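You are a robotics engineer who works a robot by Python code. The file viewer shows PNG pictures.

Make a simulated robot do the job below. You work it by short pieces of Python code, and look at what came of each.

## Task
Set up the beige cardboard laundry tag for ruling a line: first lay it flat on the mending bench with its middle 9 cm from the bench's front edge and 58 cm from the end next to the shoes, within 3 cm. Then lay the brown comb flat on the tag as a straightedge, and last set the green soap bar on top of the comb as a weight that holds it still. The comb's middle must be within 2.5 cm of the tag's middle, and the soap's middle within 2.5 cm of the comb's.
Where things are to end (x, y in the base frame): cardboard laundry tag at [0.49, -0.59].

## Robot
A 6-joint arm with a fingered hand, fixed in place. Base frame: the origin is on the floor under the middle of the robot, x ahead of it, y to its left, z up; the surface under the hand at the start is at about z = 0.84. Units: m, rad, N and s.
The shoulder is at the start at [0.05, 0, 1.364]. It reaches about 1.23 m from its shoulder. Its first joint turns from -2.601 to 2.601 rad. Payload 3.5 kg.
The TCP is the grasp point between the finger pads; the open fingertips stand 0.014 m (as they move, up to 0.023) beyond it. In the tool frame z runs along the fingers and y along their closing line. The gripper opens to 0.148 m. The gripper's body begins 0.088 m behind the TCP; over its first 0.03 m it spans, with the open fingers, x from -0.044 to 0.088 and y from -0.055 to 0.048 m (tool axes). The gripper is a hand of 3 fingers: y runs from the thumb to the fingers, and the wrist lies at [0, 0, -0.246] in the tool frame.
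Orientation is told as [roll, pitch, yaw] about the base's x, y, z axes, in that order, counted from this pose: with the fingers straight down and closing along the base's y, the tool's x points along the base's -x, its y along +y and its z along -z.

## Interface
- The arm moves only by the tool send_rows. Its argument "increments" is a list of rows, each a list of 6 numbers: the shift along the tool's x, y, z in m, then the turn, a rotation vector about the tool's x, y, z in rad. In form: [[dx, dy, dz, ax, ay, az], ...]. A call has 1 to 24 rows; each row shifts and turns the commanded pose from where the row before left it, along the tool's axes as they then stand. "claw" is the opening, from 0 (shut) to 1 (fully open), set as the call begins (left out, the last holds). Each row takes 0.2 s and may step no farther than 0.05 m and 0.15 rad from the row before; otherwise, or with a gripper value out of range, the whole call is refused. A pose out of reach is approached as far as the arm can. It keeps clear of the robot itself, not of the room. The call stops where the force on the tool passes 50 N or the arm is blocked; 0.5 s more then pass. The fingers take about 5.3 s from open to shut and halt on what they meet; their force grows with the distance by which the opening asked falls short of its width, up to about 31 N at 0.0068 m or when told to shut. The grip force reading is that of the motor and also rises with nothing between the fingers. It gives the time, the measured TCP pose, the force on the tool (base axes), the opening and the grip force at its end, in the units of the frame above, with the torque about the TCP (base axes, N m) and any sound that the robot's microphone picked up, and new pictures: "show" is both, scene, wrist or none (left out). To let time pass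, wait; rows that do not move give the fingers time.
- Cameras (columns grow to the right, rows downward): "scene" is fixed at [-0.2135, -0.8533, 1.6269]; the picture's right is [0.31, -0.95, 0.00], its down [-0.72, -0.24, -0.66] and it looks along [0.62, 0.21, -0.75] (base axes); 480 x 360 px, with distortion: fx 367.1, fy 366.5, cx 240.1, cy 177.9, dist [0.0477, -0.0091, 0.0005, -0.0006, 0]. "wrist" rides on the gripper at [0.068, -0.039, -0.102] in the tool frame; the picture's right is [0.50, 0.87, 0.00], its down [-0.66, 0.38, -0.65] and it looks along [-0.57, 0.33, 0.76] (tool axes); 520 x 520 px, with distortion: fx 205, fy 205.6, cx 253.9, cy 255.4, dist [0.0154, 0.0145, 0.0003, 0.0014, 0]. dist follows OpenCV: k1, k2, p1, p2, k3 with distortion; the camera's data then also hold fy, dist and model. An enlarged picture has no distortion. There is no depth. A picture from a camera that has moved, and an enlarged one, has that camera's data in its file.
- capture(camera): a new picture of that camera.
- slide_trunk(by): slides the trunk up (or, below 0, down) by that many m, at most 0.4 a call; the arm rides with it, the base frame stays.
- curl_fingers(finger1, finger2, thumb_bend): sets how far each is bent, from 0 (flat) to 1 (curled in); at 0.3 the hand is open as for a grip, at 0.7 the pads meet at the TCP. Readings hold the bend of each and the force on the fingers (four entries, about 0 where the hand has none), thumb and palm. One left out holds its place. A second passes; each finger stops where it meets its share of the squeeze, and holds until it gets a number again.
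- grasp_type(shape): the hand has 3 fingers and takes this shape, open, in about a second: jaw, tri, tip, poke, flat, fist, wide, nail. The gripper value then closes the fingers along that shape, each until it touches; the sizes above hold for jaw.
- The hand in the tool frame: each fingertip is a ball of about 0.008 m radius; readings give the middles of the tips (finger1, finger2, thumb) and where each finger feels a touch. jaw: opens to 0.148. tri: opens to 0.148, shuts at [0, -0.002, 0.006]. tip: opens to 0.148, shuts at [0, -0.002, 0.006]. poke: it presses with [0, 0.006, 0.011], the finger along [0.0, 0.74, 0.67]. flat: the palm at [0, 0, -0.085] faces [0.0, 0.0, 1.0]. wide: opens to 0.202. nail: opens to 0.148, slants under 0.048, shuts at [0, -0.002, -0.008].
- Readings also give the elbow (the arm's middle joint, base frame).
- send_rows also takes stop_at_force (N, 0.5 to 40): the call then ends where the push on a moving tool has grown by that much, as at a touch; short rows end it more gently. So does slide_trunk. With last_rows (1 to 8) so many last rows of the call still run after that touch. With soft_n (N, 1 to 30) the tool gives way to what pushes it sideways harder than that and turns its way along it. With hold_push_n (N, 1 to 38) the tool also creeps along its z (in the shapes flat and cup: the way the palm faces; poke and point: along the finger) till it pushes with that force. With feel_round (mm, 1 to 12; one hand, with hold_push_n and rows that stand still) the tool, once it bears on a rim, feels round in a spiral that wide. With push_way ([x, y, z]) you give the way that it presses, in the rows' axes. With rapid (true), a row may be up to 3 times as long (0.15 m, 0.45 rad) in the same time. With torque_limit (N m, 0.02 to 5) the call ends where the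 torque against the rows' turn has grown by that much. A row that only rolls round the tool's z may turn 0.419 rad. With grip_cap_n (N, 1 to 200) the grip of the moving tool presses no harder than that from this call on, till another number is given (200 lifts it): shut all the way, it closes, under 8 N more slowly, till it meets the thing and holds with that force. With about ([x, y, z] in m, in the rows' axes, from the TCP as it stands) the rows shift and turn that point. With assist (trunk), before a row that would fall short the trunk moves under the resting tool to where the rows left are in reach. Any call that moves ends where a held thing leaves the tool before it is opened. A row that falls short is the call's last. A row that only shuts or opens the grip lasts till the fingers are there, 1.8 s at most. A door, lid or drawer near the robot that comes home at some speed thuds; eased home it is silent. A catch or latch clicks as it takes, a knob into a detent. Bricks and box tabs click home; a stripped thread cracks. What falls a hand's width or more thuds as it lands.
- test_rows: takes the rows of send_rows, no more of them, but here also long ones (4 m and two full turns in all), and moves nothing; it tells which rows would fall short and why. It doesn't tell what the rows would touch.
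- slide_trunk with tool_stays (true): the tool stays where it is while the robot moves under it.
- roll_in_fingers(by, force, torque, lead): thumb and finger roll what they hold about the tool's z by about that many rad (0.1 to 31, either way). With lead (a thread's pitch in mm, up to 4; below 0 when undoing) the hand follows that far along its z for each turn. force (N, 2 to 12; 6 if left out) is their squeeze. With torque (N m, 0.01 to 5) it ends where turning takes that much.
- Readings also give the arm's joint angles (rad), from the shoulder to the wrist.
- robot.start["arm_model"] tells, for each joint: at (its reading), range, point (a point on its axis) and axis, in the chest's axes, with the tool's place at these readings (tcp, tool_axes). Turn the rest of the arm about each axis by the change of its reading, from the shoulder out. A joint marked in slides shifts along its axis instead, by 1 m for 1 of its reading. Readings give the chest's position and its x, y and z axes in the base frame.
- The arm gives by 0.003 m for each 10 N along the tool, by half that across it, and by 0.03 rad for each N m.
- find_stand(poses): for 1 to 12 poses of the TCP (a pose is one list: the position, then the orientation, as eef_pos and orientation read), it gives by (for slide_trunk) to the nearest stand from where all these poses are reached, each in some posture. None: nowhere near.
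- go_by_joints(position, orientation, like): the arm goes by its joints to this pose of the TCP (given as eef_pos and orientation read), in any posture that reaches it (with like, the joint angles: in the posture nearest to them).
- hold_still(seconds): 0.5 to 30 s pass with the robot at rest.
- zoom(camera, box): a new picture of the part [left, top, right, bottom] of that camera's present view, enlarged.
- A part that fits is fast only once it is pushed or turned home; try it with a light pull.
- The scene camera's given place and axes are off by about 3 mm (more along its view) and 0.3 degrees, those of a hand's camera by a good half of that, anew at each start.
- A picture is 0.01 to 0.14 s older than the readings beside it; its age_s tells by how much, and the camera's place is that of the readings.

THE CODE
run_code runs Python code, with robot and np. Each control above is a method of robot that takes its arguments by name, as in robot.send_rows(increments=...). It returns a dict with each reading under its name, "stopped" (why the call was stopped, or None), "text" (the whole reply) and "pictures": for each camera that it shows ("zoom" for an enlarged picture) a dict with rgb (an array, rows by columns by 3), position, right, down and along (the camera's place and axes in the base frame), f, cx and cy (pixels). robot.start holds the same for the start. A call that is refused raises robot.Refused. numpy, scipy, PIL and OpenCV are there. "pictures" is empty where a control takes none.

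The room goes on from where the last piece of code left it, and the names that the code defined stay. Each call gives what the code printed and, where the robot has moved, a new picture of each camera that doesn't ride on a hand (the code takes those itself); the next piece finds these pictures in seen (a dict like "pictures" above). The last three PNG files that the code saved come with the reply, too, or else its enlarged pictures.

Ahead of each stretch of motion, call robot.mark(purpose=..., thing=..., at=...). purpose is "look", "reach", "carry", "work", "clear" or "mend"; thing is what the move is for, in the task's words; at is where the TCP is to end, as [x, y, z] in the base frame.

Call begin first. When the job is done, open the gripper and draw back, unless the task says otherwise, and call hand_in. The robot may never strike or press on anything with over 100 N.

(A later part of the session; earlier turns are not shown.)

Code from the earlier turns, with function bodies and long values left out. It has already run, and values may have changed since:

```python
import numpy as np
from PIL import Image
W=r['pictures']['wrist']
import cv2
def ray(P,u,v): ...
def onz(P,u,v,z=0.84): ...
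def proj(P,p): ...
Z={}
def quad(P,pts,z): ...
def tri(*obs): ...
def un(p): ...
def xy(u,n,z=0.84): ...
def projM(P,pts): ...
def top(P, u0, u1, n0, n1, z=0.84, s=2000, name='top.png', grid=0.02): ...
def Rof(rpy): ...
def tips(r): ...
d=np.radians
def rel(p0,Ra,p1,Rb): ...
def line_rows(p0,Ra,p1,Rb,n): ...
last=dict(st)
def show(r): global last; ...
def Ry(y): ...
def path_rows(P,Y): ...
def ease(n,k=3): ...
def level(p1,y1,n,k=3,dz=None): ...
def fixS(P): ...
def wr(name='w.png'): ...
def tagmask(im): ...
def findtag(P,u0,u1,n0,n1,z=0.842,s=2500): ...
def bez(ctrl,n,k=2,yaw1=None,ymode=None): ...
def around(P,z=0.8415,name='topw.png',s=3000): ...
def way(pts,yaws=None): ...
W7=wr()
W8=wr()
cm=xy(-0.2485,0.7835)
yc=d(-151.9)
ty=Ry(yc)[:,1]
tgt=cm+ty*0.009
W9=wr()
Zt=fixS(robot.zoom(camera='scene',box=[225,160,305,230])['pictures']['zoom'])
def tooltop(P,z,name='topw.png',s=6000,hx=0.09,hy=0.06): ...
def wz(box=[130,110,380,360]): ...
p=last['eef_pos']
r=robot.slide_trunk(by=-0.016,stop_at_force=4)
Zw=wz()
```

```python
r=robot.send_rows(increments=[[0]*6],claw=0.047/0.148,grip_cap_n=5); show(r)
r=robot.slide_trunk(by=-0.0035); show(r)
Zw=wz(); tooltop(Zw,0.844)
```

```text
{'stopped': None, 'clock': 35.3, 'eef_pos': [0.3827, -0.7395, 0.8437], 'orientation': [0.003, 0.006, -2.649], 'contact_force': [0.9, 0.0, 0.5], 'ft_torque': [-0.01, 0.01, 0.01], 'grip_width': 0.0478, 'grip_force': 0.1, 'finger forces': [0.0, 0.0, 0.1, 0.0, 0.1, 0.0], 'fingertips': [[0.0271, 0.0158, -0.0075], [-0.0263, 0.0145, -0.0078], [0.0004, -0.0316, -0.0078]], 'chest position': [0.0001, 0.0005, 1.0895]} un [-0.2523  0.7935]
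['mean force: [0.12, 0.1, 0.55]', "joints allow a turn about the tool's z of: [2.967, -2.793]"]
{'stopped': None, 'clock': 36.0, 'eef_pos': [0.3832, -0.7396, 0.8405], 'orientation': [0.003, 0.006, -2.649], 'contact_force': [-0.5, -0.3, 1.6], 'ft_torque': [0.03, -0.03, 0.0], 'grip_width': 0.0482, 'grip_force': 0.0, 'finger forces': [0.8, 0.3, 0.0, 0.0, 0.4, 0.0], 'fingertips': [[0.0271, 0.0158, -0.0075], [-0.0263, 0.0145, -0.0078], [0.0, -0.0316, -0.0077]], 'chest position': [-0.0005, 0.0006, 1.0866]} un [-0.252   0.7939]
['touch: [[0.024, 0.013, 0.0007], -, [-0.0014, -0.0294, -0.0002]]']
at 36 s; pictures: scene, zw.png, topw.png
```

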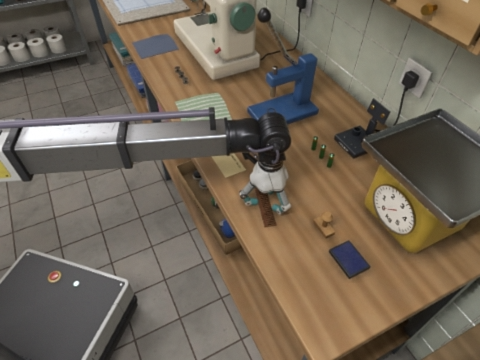

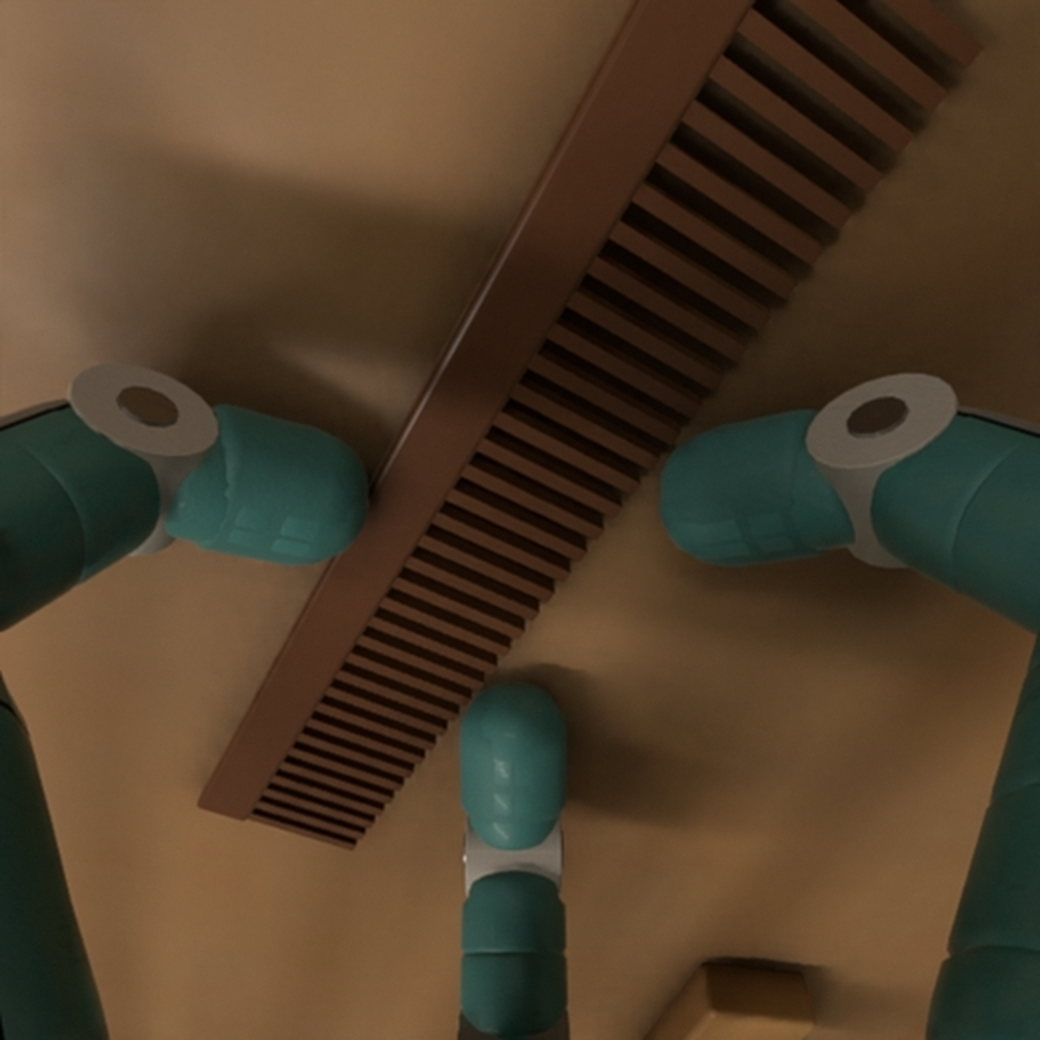

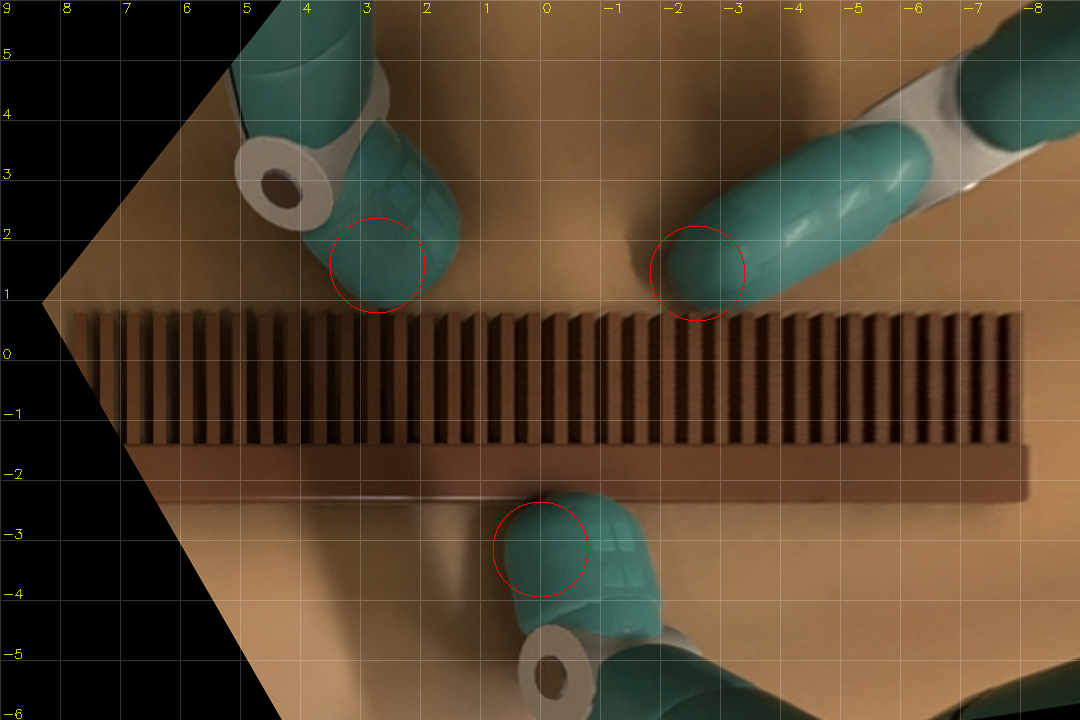

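```python
r=robot.send_rows(increments=[[0]*6],claw=0,grip_cap_n=5); show(r)
Zw=wz(); tooltop(Zw,0.844)
```

```text
{'stopped': None, 'clock': 37.2, 'eef_pos': [0.3829, -0.7393, 0.8407], 'orientation': [0.001, 0.006, -2.649], 'contact_force': [0.1, 0.5, 3.5], 'ft_torque': [0.06, 0.03, -0.01], 'grip_width': 0.0383, 'grip_force': 4.7, 'finger forces': [3.2, 3.2, 0.0, 0.0, 7.4, 0.0], 'fingertips': [[0.0201, 0.0144, -0.0093], [-0.0215, 0.0148, -0.0094], [0.0008, -0.0295, -0.0084]], 'chest position': [-0.0005, 0.0007, 1.0867]} un [-0.252   0.7935]
['mean force: [0.09, 0.11, 2.02]', 'touch: [[0.018, 0.008, -0.0018], [-0.0192, 0.0078, -0.0013], [0.0004, -0.0242, -0.0037]]', "joints allow a turn about the tool's z of: [2.967, -2.793]"]
at 37 s; pictures: scene, zw.png, topw.png
```

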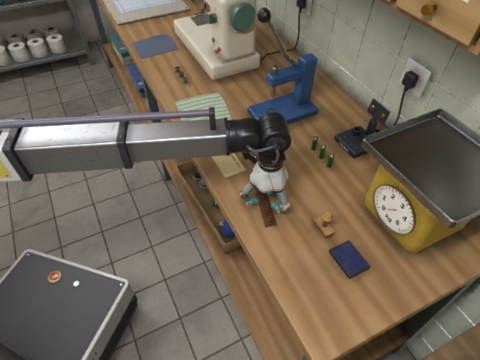

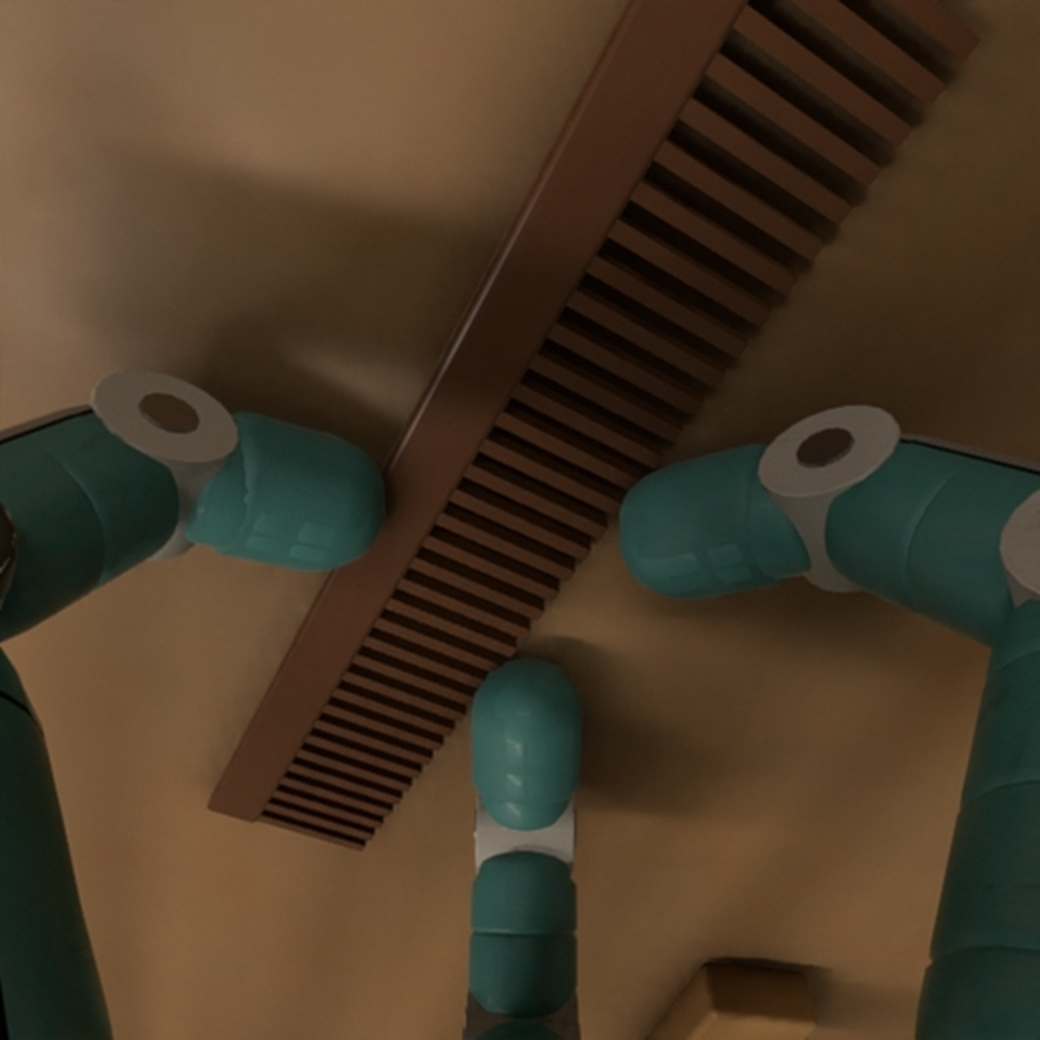

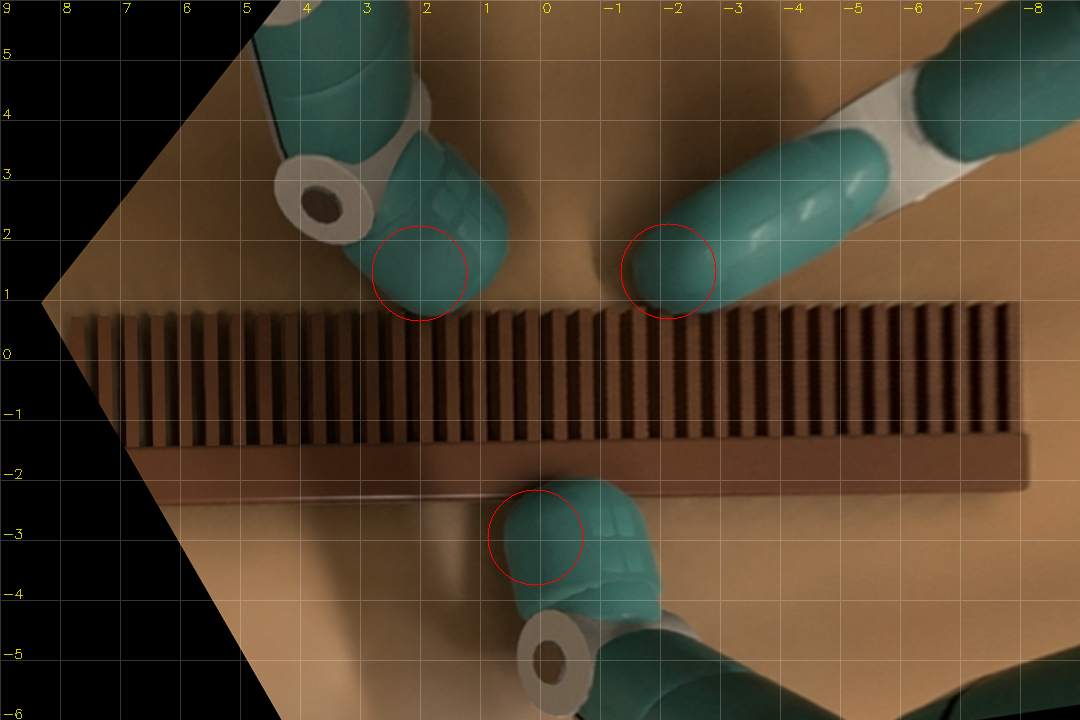

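```python
robot.mark(purpose='carry',thing='brown comb',at=[0.492,-0.598,0.842])
r=robot.slide_trunk(by=0.011); show(r)
Zw=wz(); tooltop(Zw,last['eef_pos'][2]+0.0033)
```

```text
{'stopped': None, 'clock': 38.1, 'eef_pos': [0.3826, -0.7382, 0.8489], 'orientation': [0.003, 0.006, -2.649], 'contact_force': [-0.8, 0.2, 0.1], 'ft_torque': [0.0, 0.04, 0.03], 'grip_width': 0.0369, 'grip_force': 4.3, 'finger forces': [3.1, 2.9, 0.1, 0.0, 6.4, 0.0], 'fingertips': [[0.0201, 0.0144, -0.0093], [-0.02, 0.0141, -0.0084], [0.0008, -0.0295, -0.0084]], 'chest position': [-0.0014, 0.0002, 1.0956]} un [-0.2514  0.7925]
['touch: [[0.0179, 0.0075, -0.0015], [-0.0187, 0.0074, -0.0014], [0.0012, -0.0256, -0.0002]]']
at 38 s; pictures: scene, zw.png, topw.png
```

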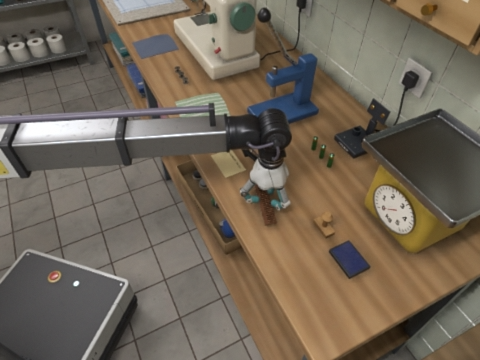

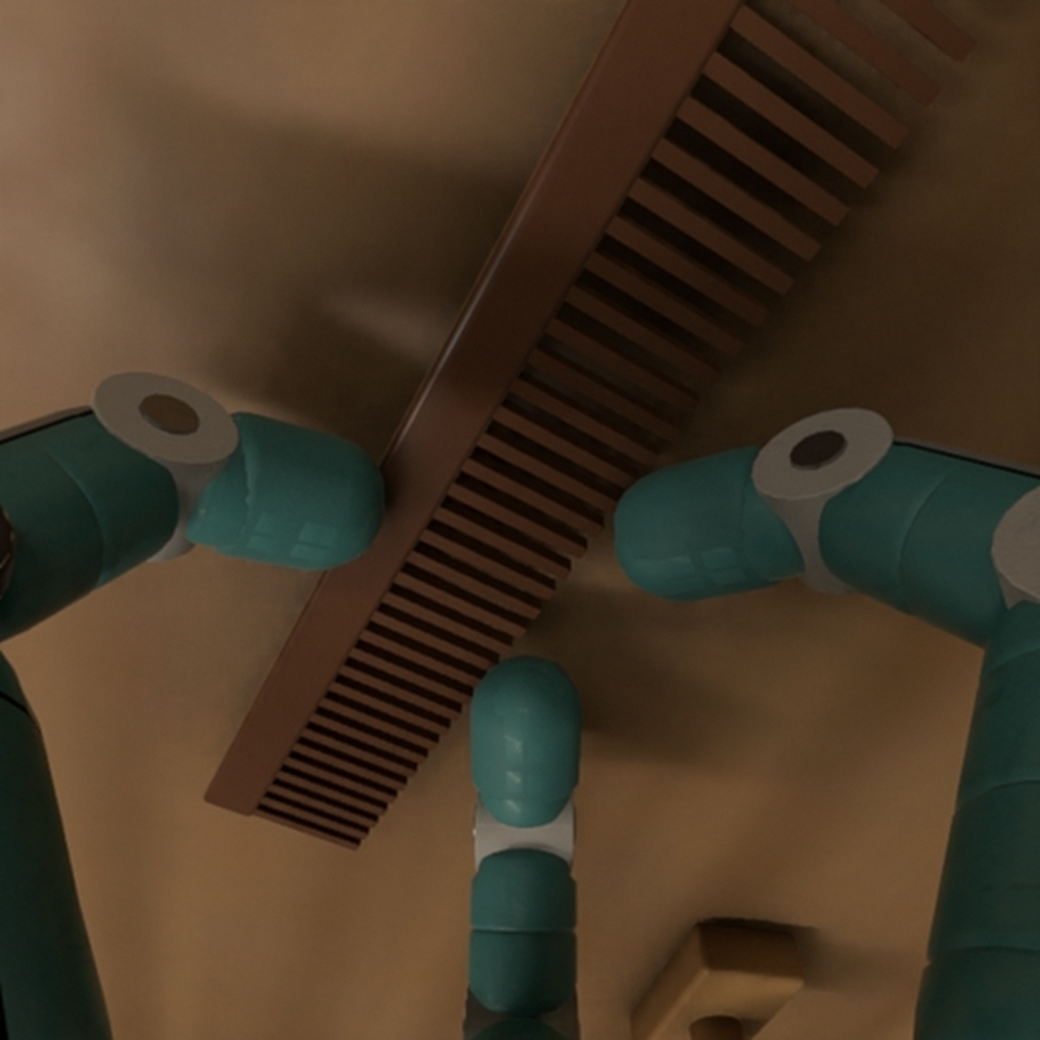

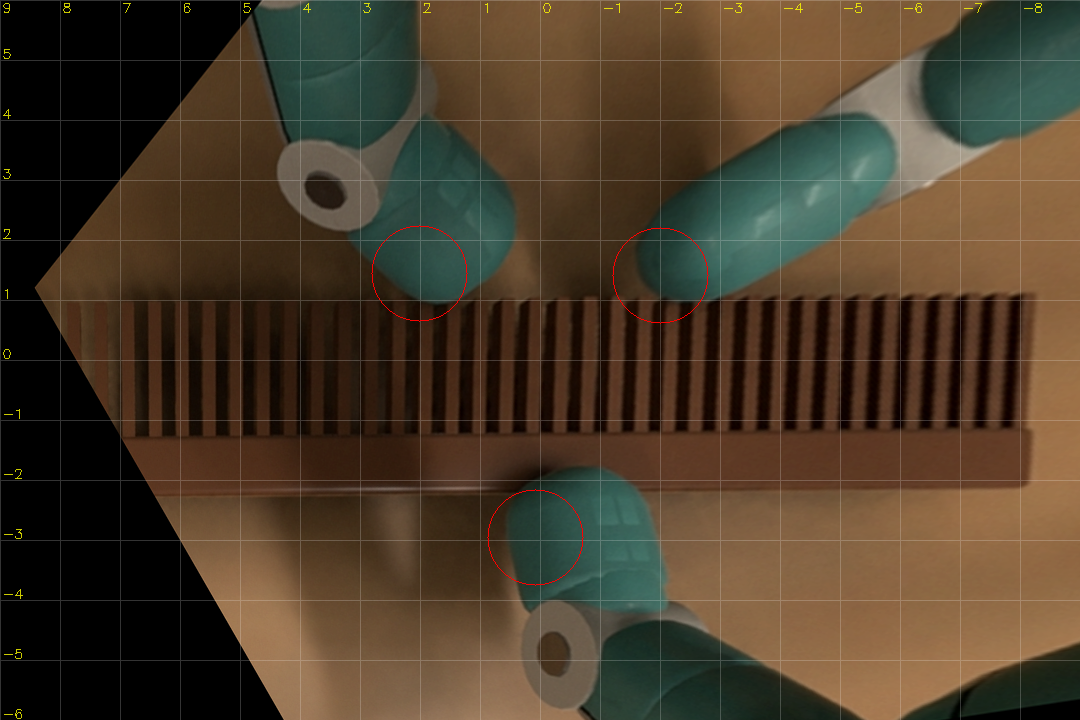

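```python
W10=wr()
Zt=fixS(robot.zoom(camera='scene',box=[228,165,308,225])['pictures']['zoom']); Image.fromarray(Zt['rgb']).resize((960,716),Image.LANCZOS).save('z.png')
Zs=fixS(robot.zoom(camera='scene',box=[190,120,270,180])['pictures']['zoom']); Image.fromarray(Zs['rgb']).resize((960,716),Image.LANCZOS).save('zs.png')
```

```text
at 38 s; pictures: w.png, z.png, zs.png
```

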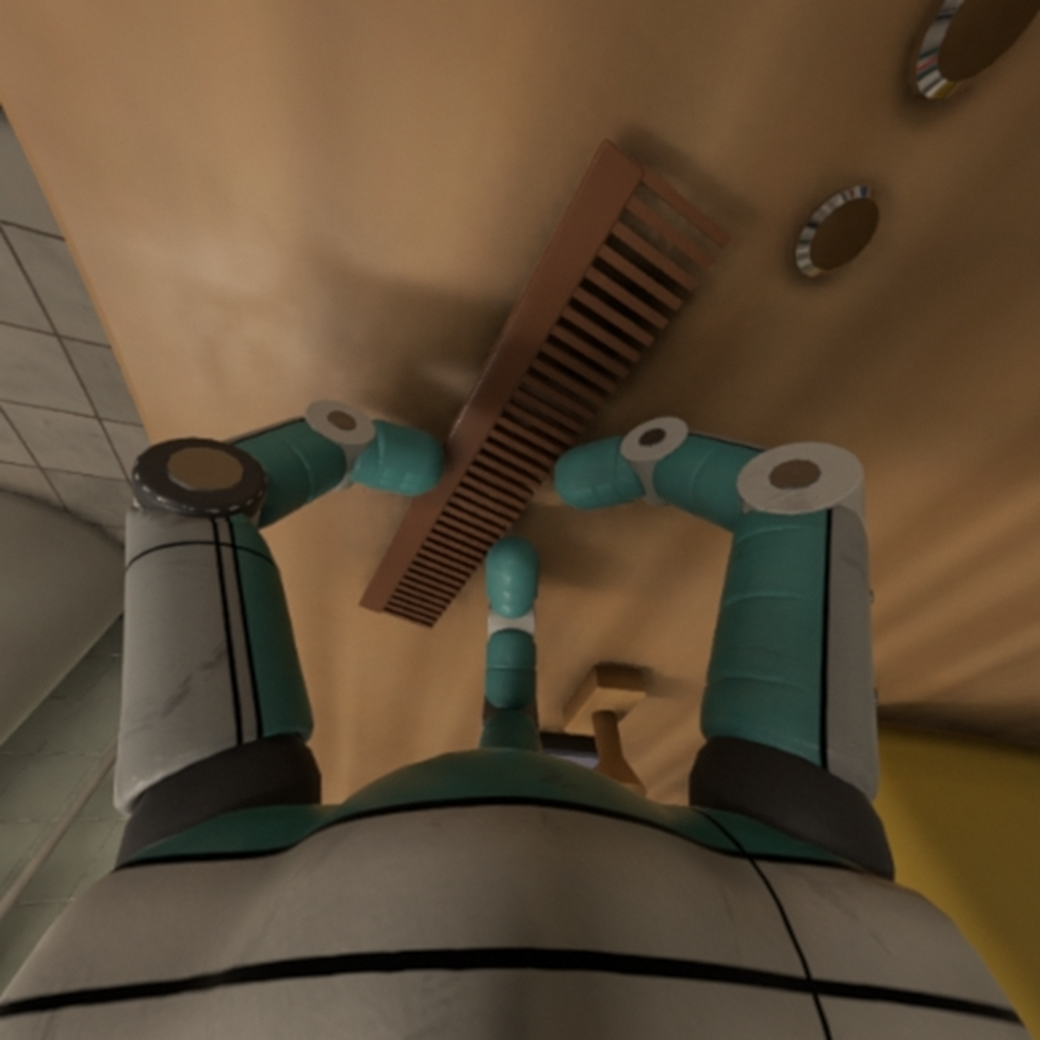

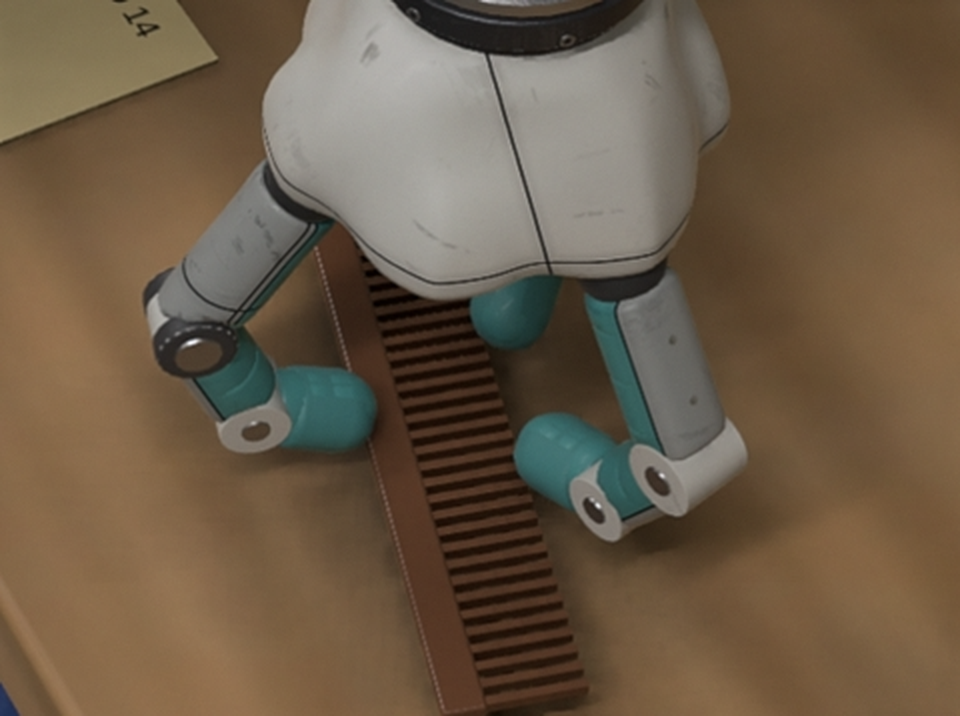

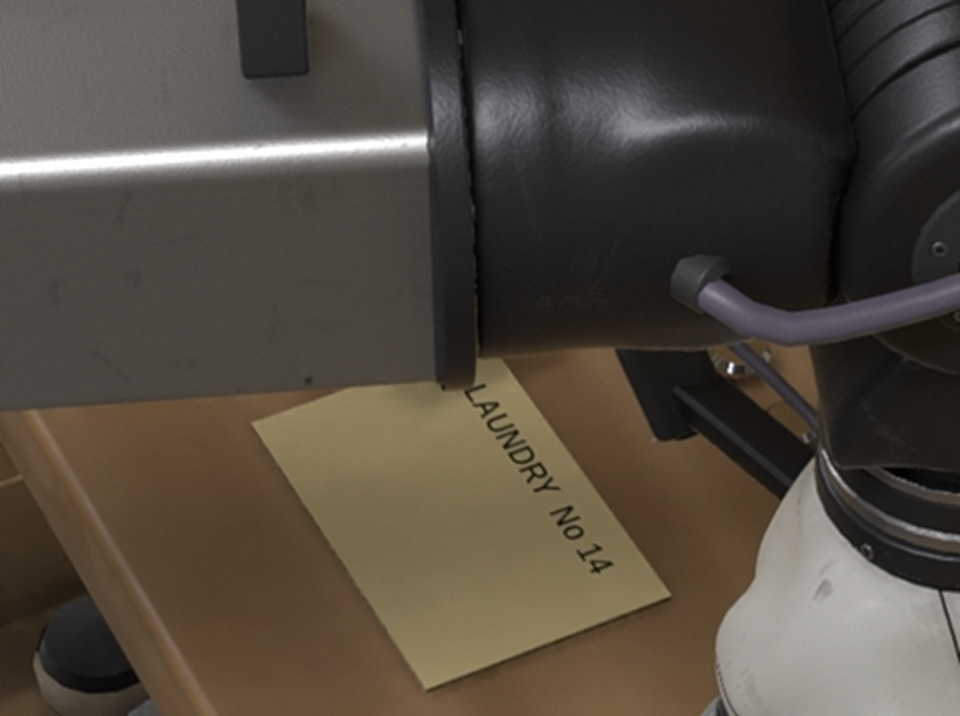

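```python
p=np.array(last['eef_pos']);R=Rof(last['orientation'])
def inplane(P,px,ang,off,p=p,R=R):
    e=np.array([np.cos(ang),np.sin(ang),0]); nrm=np.array([-e[1],e[0],0])
    o=R.T@(P['position']-p); dd=R.T@ray(P,px[0]/2-.25,px[1]/2-.25); q=o+dd*(off-o@nrm)/(dd@nrm); return np.array([q@e,q[2]])
print('thumb wrist',inplane(W10,(340,421),d(-90),0.0105),inplane(W10,(201,467),d(-90),0.0125))
print('thumb scene',inplane(Zt,(255,431),d(-90),-0.0105),inplane(Zt,(198,354),d(-90),-0.0125),inplane(Zt,(338,410),d(-90),0))
print('f1',inplane(W10,(652,437),d(30),-0.008),inplane(W10,(793,474),d(30),-0.010))
p9=np.array([0.3822,-0.738,0.902]);R9=Rof([0.003,0.007,-2.65])
print('f1 at 0.059',inplane(W9,(693,409),d(30),-0.010,p9,R9),inplane(W9,(826,468),d(30),-0.0115,p9,R9))
# soap top corners
print(tri((fixS(Z['soap']),238,222),(W7,607/2,232/2),(W8,583/2,207/2)))
for z in (0.862,0.865):
    print(z,[un(onz(W7,a/2,b/2,z)) for a,b in [(590,238),(770,342),(690,0),(1040,45)]],[un(onz(W,a/2,b/2,z)) for a,b in [(362,182),(423,152)]])
```

```text
thumb wrist [ 0.0471 -0.0223] [ 0.0597 -0.0517]
thumb scene [ 0.0505 -0.0172] [ 0.0637 -0.05  ] [ 0.0295 -0.0064]
f1 [ 0.0442 -0.0231] [ 0.06   -0.0508]
f1 at 0.059 [ 0.0538 -0.0186] [ 0.0633 -0.0501]
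(array([ 0.5241, -0.5531,  0.8642]), [0.0007389408000551244, 0.00027732932488509586, 0.0006678818220942391])
0.862 [array([-0.0232,  0.76  ]), array([-0.0191,  0.8076]), array([0.0059, 0.7553]), array([0.0255, 0.8042])] [array([0.0648, 0.8008]), array([0.0614, 0.755 ])]
0.865 [array([-0.0231,  0.7594]), array([-0.0191,  0.8055]), array([0.0051, 0.7549]), array([0.0241, 0.8022])] [array([0.0648, 0.8   ]), array([0.0615, 0.7545])]
at 38 s; pictures: none, as the robot has not moved
```

```python
p0=np.array(last['eef_pos']); y0=last['orientation'][2]; p1=xy(-0.0895,0.768,p0[2]); y1=d(-135+22)
s=ease(10,3); sy=np.r_[ease(8,2),1,1]
rows=path_rows(p0+s[:,None]*(p1-p0),y0+sy*(y1-y0))
print(robot.test_rows(increments=rows)['text'])
robot.mark(purpose='carry',thing='brown comb',at=[float(p1[0]),float(p1[1]),0.842])
r=robot.send_rows(increments=rows); show(r)
W11=wr(); around(W11);
```

```text
every row is in reach
fingertips at the last pose, as now bent (base frame): [[0.501, -0.594, 0.86], [0.485, -0.631, 0.86], [0.453, -0.596, 0.859]]
{'stopped': None, 'clock': 40.7, 'eef_pos': [0.4798, -0.6067, 0.8508], 'orientation': [0.008, 0.002, -1.973], 'contact_force': [-0.2, 0.4, -0.2], 'ft_torque': [0.01, 0.0, -0.02], 'grip_width': 0.0361, 'grip_force': 4.8, 'finger forces': [3.2, 2.9, 0.0, 0.1, 6.5, 0.0], 'fingertips': [[0.0204, 0.0128, -0.0089], [-0.0213, 0.0131, -0.0083], [0.0008, -0.0295, -0.0084]], 'chest position': [-0.0014, 0.0002, 1.0956]} un [-0.0897  0.7683]
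['touch: [[0.0181, 0.0062, -0.0006], [-0.0186, 0.0079, -0.0002], [0.0019, -0.0237, 0.0013]]', "joints allow a turn about the tool's z of: [3.491, -2.443]"]
at 41 s; pictures: scene, w.png, topw.png
```

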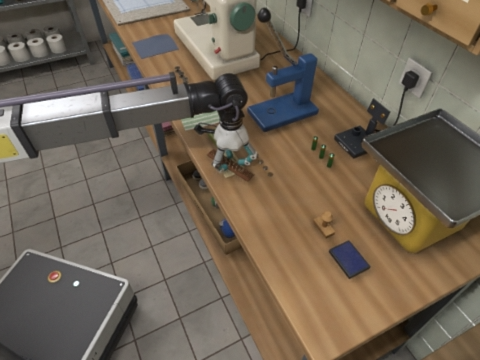

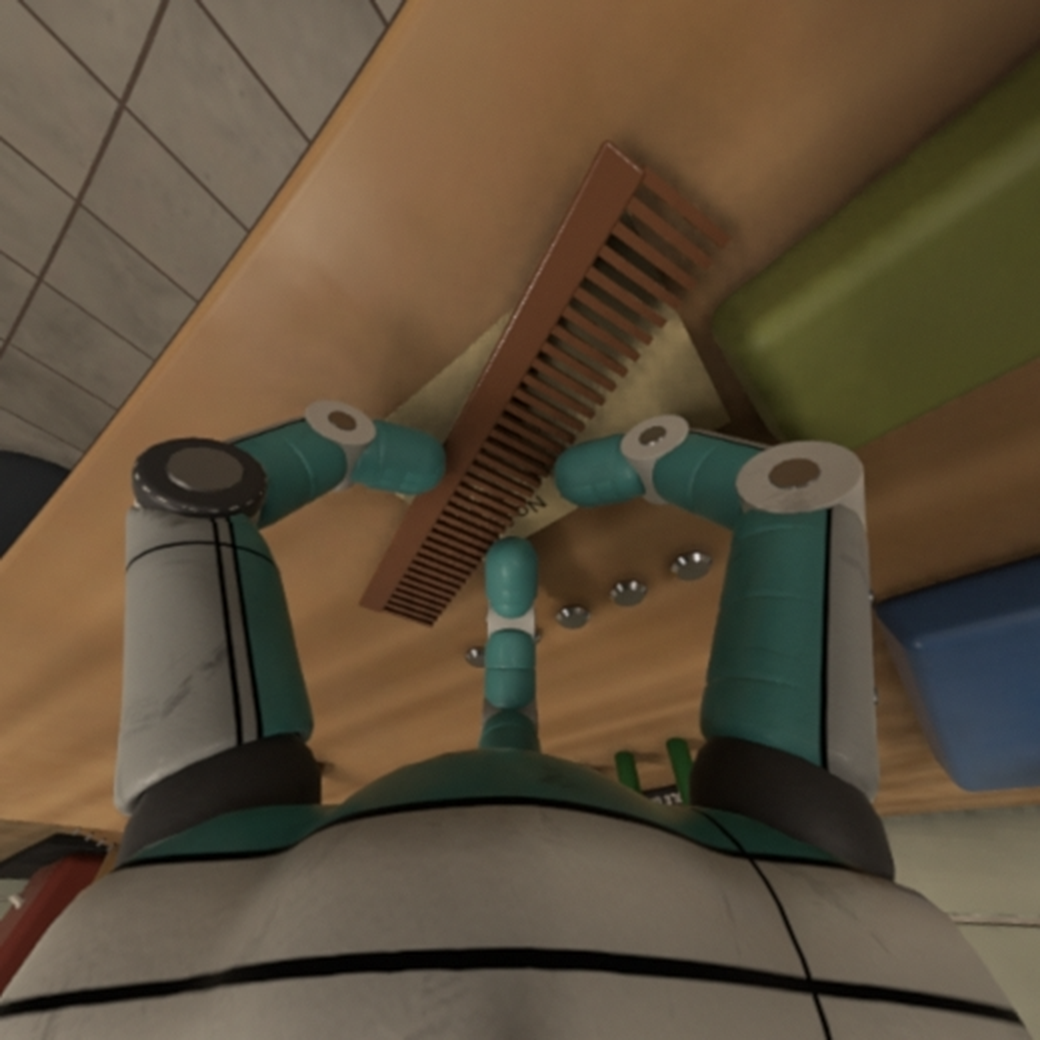

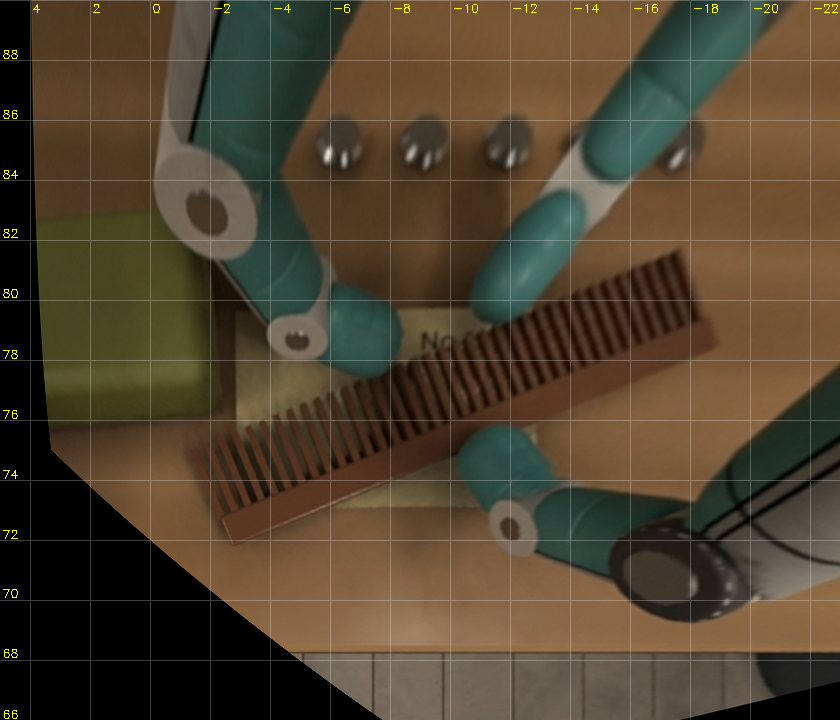

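```python
r=robot.slide_trunk(by=-0.010,stop_at_force=2); show(r)
W12=wr(); around(W12,z=0.843);
```

```text
{'stopped': 'the force on the tool changed by as much as was asked; the commanded pose is now the measured one', 'clock': 42.0, 'eef_pos': [0.4795, -0.607, 0.8433], 'orientation': [0.005, 0.002, -1.974], 'contact_force': [-0.6, 0.0, -0.3], 'ft_torque': [-0.02, -0.01, 0.0], 'grip_width': 0.0372, 'grip_force': 4.9, 'finger forces': [3.3, 3.0, 0.0, 0.0, 6.8, 0.0], 'fingertips': [[0.0216, 0.014, -0.0081], [-0.0224, 0.0135, -0.0095], [0.0008, -0.0295, -0.0084]], 'chest position': [0.0005, -0.0003, 1.0901]} un [-0.0902  0.7683]
['touch: [[0.0197, 0.0071, -0.0002], [-0.0204, 0.0083, -0.0015], [-0.0002, -0.0238, -0.0011]]']
at 42 s; pictures: scene, w.png, topw.png
```

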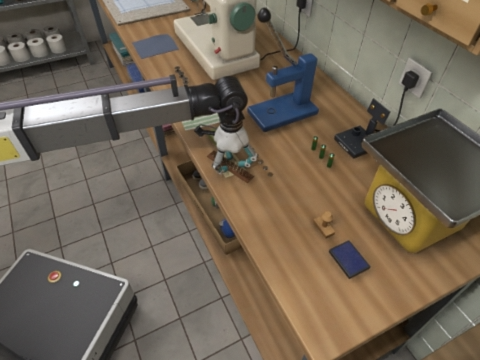

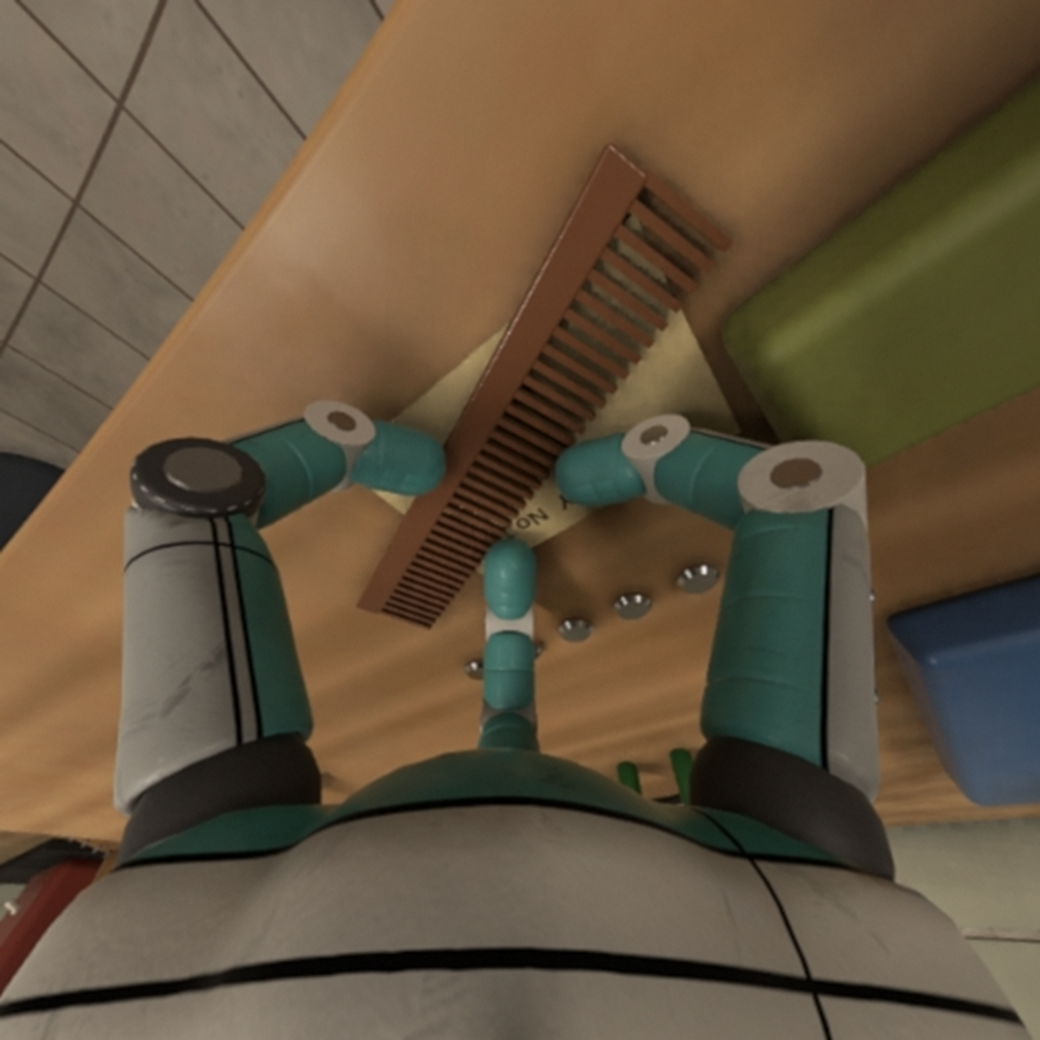

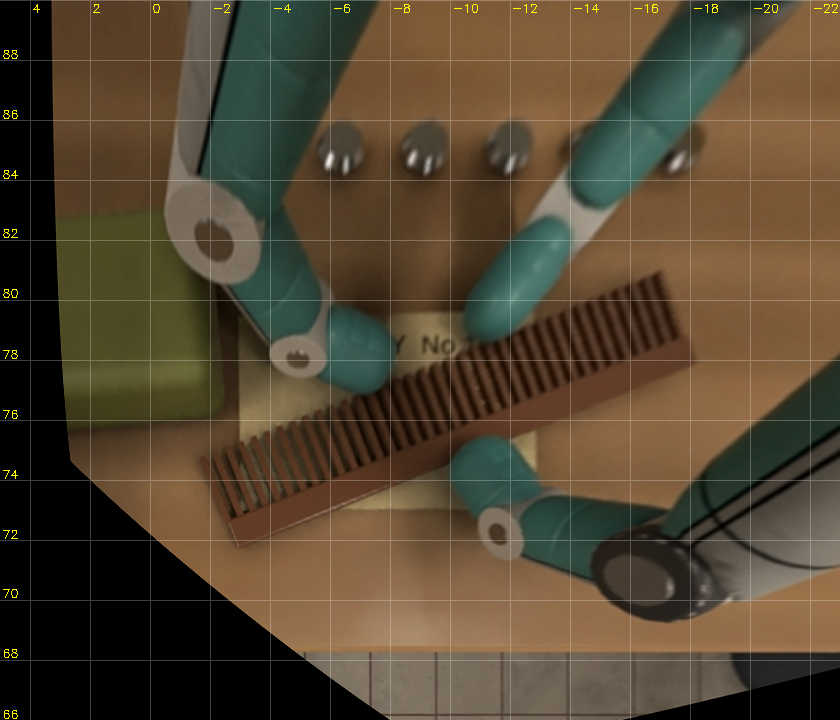

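```python
r=robot.send_rows(increments=[[0.004,0,0,0,0,0]]); show(r)
p=last['eef_pos']
robot.mark(purpose='clear',thing='brown comb',at=[p[0],p[1],0.90])
r=robot.send_rows(increments=[[0]*6],claw=0.047/0.148); show(r)
if max(r['finger forces'])<1.5:
    r=robot.slide_trunk(by=0.058); show(r)
W13=wr(); around(W13,z=0.843);
```

```text
{'stopped': None, 'clock': 42.7, 'eef_pos': [0.4807, -0.6027, 0.8428], 'orientation': [0.007, 0.001, -1.975], 'contact_force': [-0.9, 0.3, 0.6], 'ft_torque': [0.03, 0.01, -0.01], 'grip_width': 0.0372, 'grip_force': 4.6, 'finger forces': [3.9, 3.1, 0.0, 0.0, 7.7, 0.0], 'fingertips': [[0.0216, 0.014, -0.0081], [-0.0224, 0.0135, -0.0095], [0.0008, -0.0295, -0.0084]], 'chest position': [0.0006, -0.0005, 1.0901]} un [-0.0863  0.7661]
['touch: [[0.0191, 0.0087, -0.0003], [-0.0204, 0.0079, -0.0011], [-0.0002, -0.0247, -0.0007]]', "joints allow a turn about the tool's z of: [3.491, -2.443]"]
{'stopped': None, 'clock': 43.9, 'eef_pos': [0.481, -0.6027, 0.8428], 'orientation': [0.007, 0.001, -1.975], 'contact_force': [0.1, -1.3, 0.1], 'ft_torque': [0.0, -0.02, 0.01], 'grip_width': 0.0476, 'grip_force': 0.0, 'finger forces': [0.0, 0.0, 0.1, 0.0, 0.0, 0.1], 'fingertips': [[0.0268, 0.0159, -0.008], [-0.0272, 0.0161, -0.008], [-0.0003, -0.0325, -0.0076]], 'chest position': [0.0006, -0.0005, 1.0901]} un [-0.0861  0.7663]
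['mean force: [-0.17, 0.09, -0.03]', "joints allow a turn about the tool's z of: [3.491, -2.443]"]
{'stopped': None, 'clock': 45.0, 'eef_pos': [0.4815, -0.6049, 0.9021], 'orientation': [0.007, 0.001, -1.975], 'contact_force': [-0.1, -0.3, -1.0], 'ft_torque': [0.02, -0.01, -0.03], 'grip_width': 0.0481, 'grip_force': 0.1, 'finger forces': [0.1, 0.0, 0.0, 0.0, 0.0, 0.1], 'fingertips': [[0.0268, 0.0159, -0.008], [-0.0272, 0.0161, -0.008], [-0.0001, -0.0307, -0.0081]], 'chest position': [-0.0001, -0.0007, 1.1486]} un [-0.0873  0.7682]
at 45 s; pictures: scene, w.png, topw.png
```

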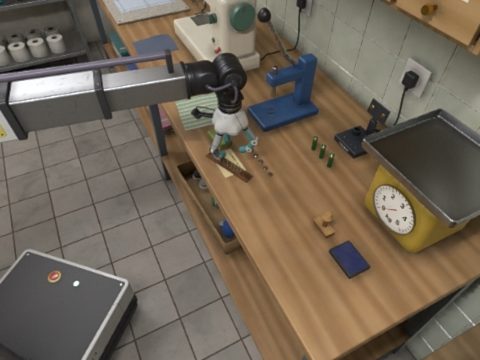

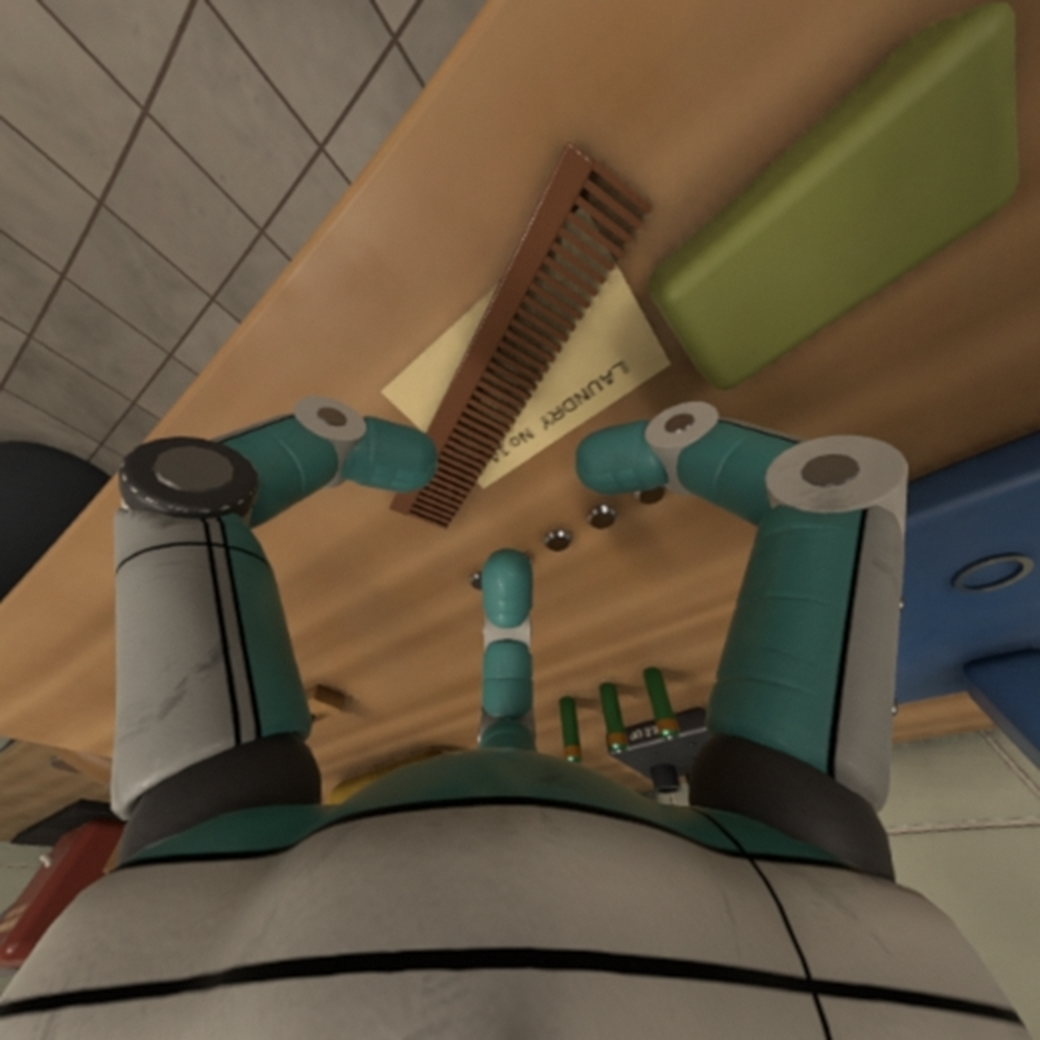

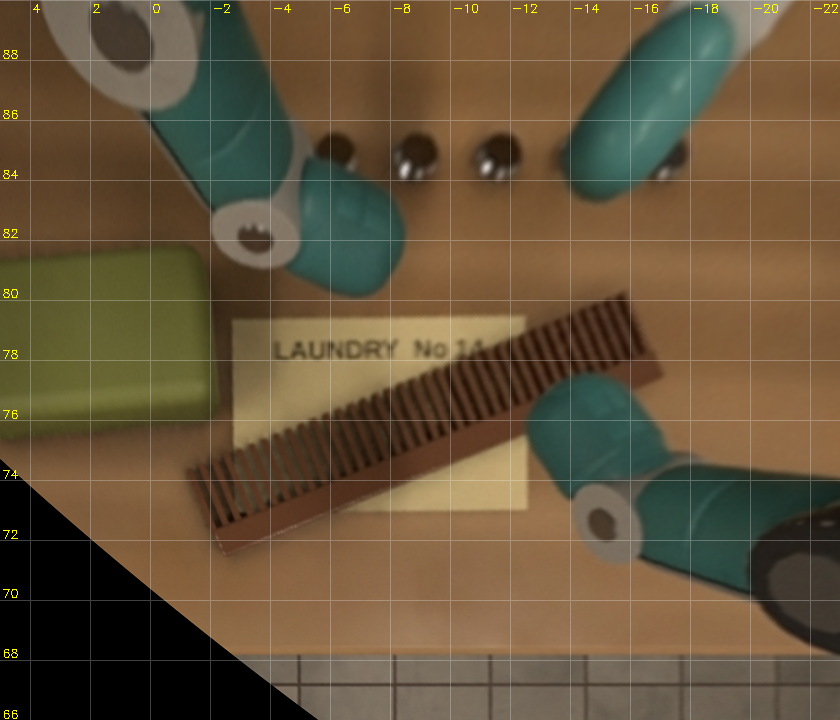

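```python
Q=np.array([un(onz(W13,a/2,b/2,0.863)) for a,b in [(655,295),(725,394),(1022,192),(1016,3)]]); print(Q,Q.mean(0))
ys=d(-130.5); tgt=xy(0.0205,0.780)+Ry(ys)[:,1]*0.011
robot.mark(purpose='reach',thing='green soap bar',at=[float(tgt[0]),float(tgt[1]),0.859])
r=robot.grasp_type(shape='jaw'); show(r)
r=robot.send_rows(increments=level(tgt,ys,8,k=2),claw=0.098/0.148); show(r)
W14=wr(); tooltop(W14,0.863,hx=0.09,hy=0.07,s=5000)
```

```text
[[-0.0237  0.7596]
 [-0.0179  0.8056]
 [ 0.0579  0.7975]
 [ 0.054   0.7567]] [0.0176 0.7798]
{'stopped': None, 'clock': 45.9, 'eef_pos': [0.4805, -0.6045, 0.9023], 'orientation': [0.007, 0.001, -1.975], 'contact_force': [1.0, -0.2, -0.1], 'ft_torque': [-0.01, 0.01, 0.01], 'grip_width': 0.1405, 'grip_force': 0.0, 'finger forces': [0.0, 0.0, 0.1, 0.0, 0.0, 0.0], 'fingertips': [[0.0702, 0.0414, 0.0058], [-0.0697, 0.0398, 0.0054], [0.0003, -0.0812, 0.0064]], 'chest position': [-0.0001, 0.0001, 1.1472]} un [-0.0877  0.7672]
{'stopped': None, 'clock': 47.8, 'eef_pos': [0.575, -0.5425, 0.9015], 'orientation': [0.006, 0.0, -2.277], 'contact_force': [-0.2, 0.5, -0.1], 'ft_torque': [-0.04, 0.0, -0.03], 'grip_width': 0.0985, 'grip_force': 0.0, 'finger forces': [0.1, 0.0, 0.0, 0.0, 0.1, 0.0], 'fingertips': [[0.0492, 0.0275, 0.0059], [-0.0488, 0.0297, 0.0061], [-0.0003, -0.0573, 0.0063]], 'chest position': [-0.0001, 0.0001, 1.1472]} un [0.023  0.7902]
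["joints allow a turn about the tool's z of: [2.967, -2.793]"]
at 48 s; pictures: scene, w.png, topw.png
```

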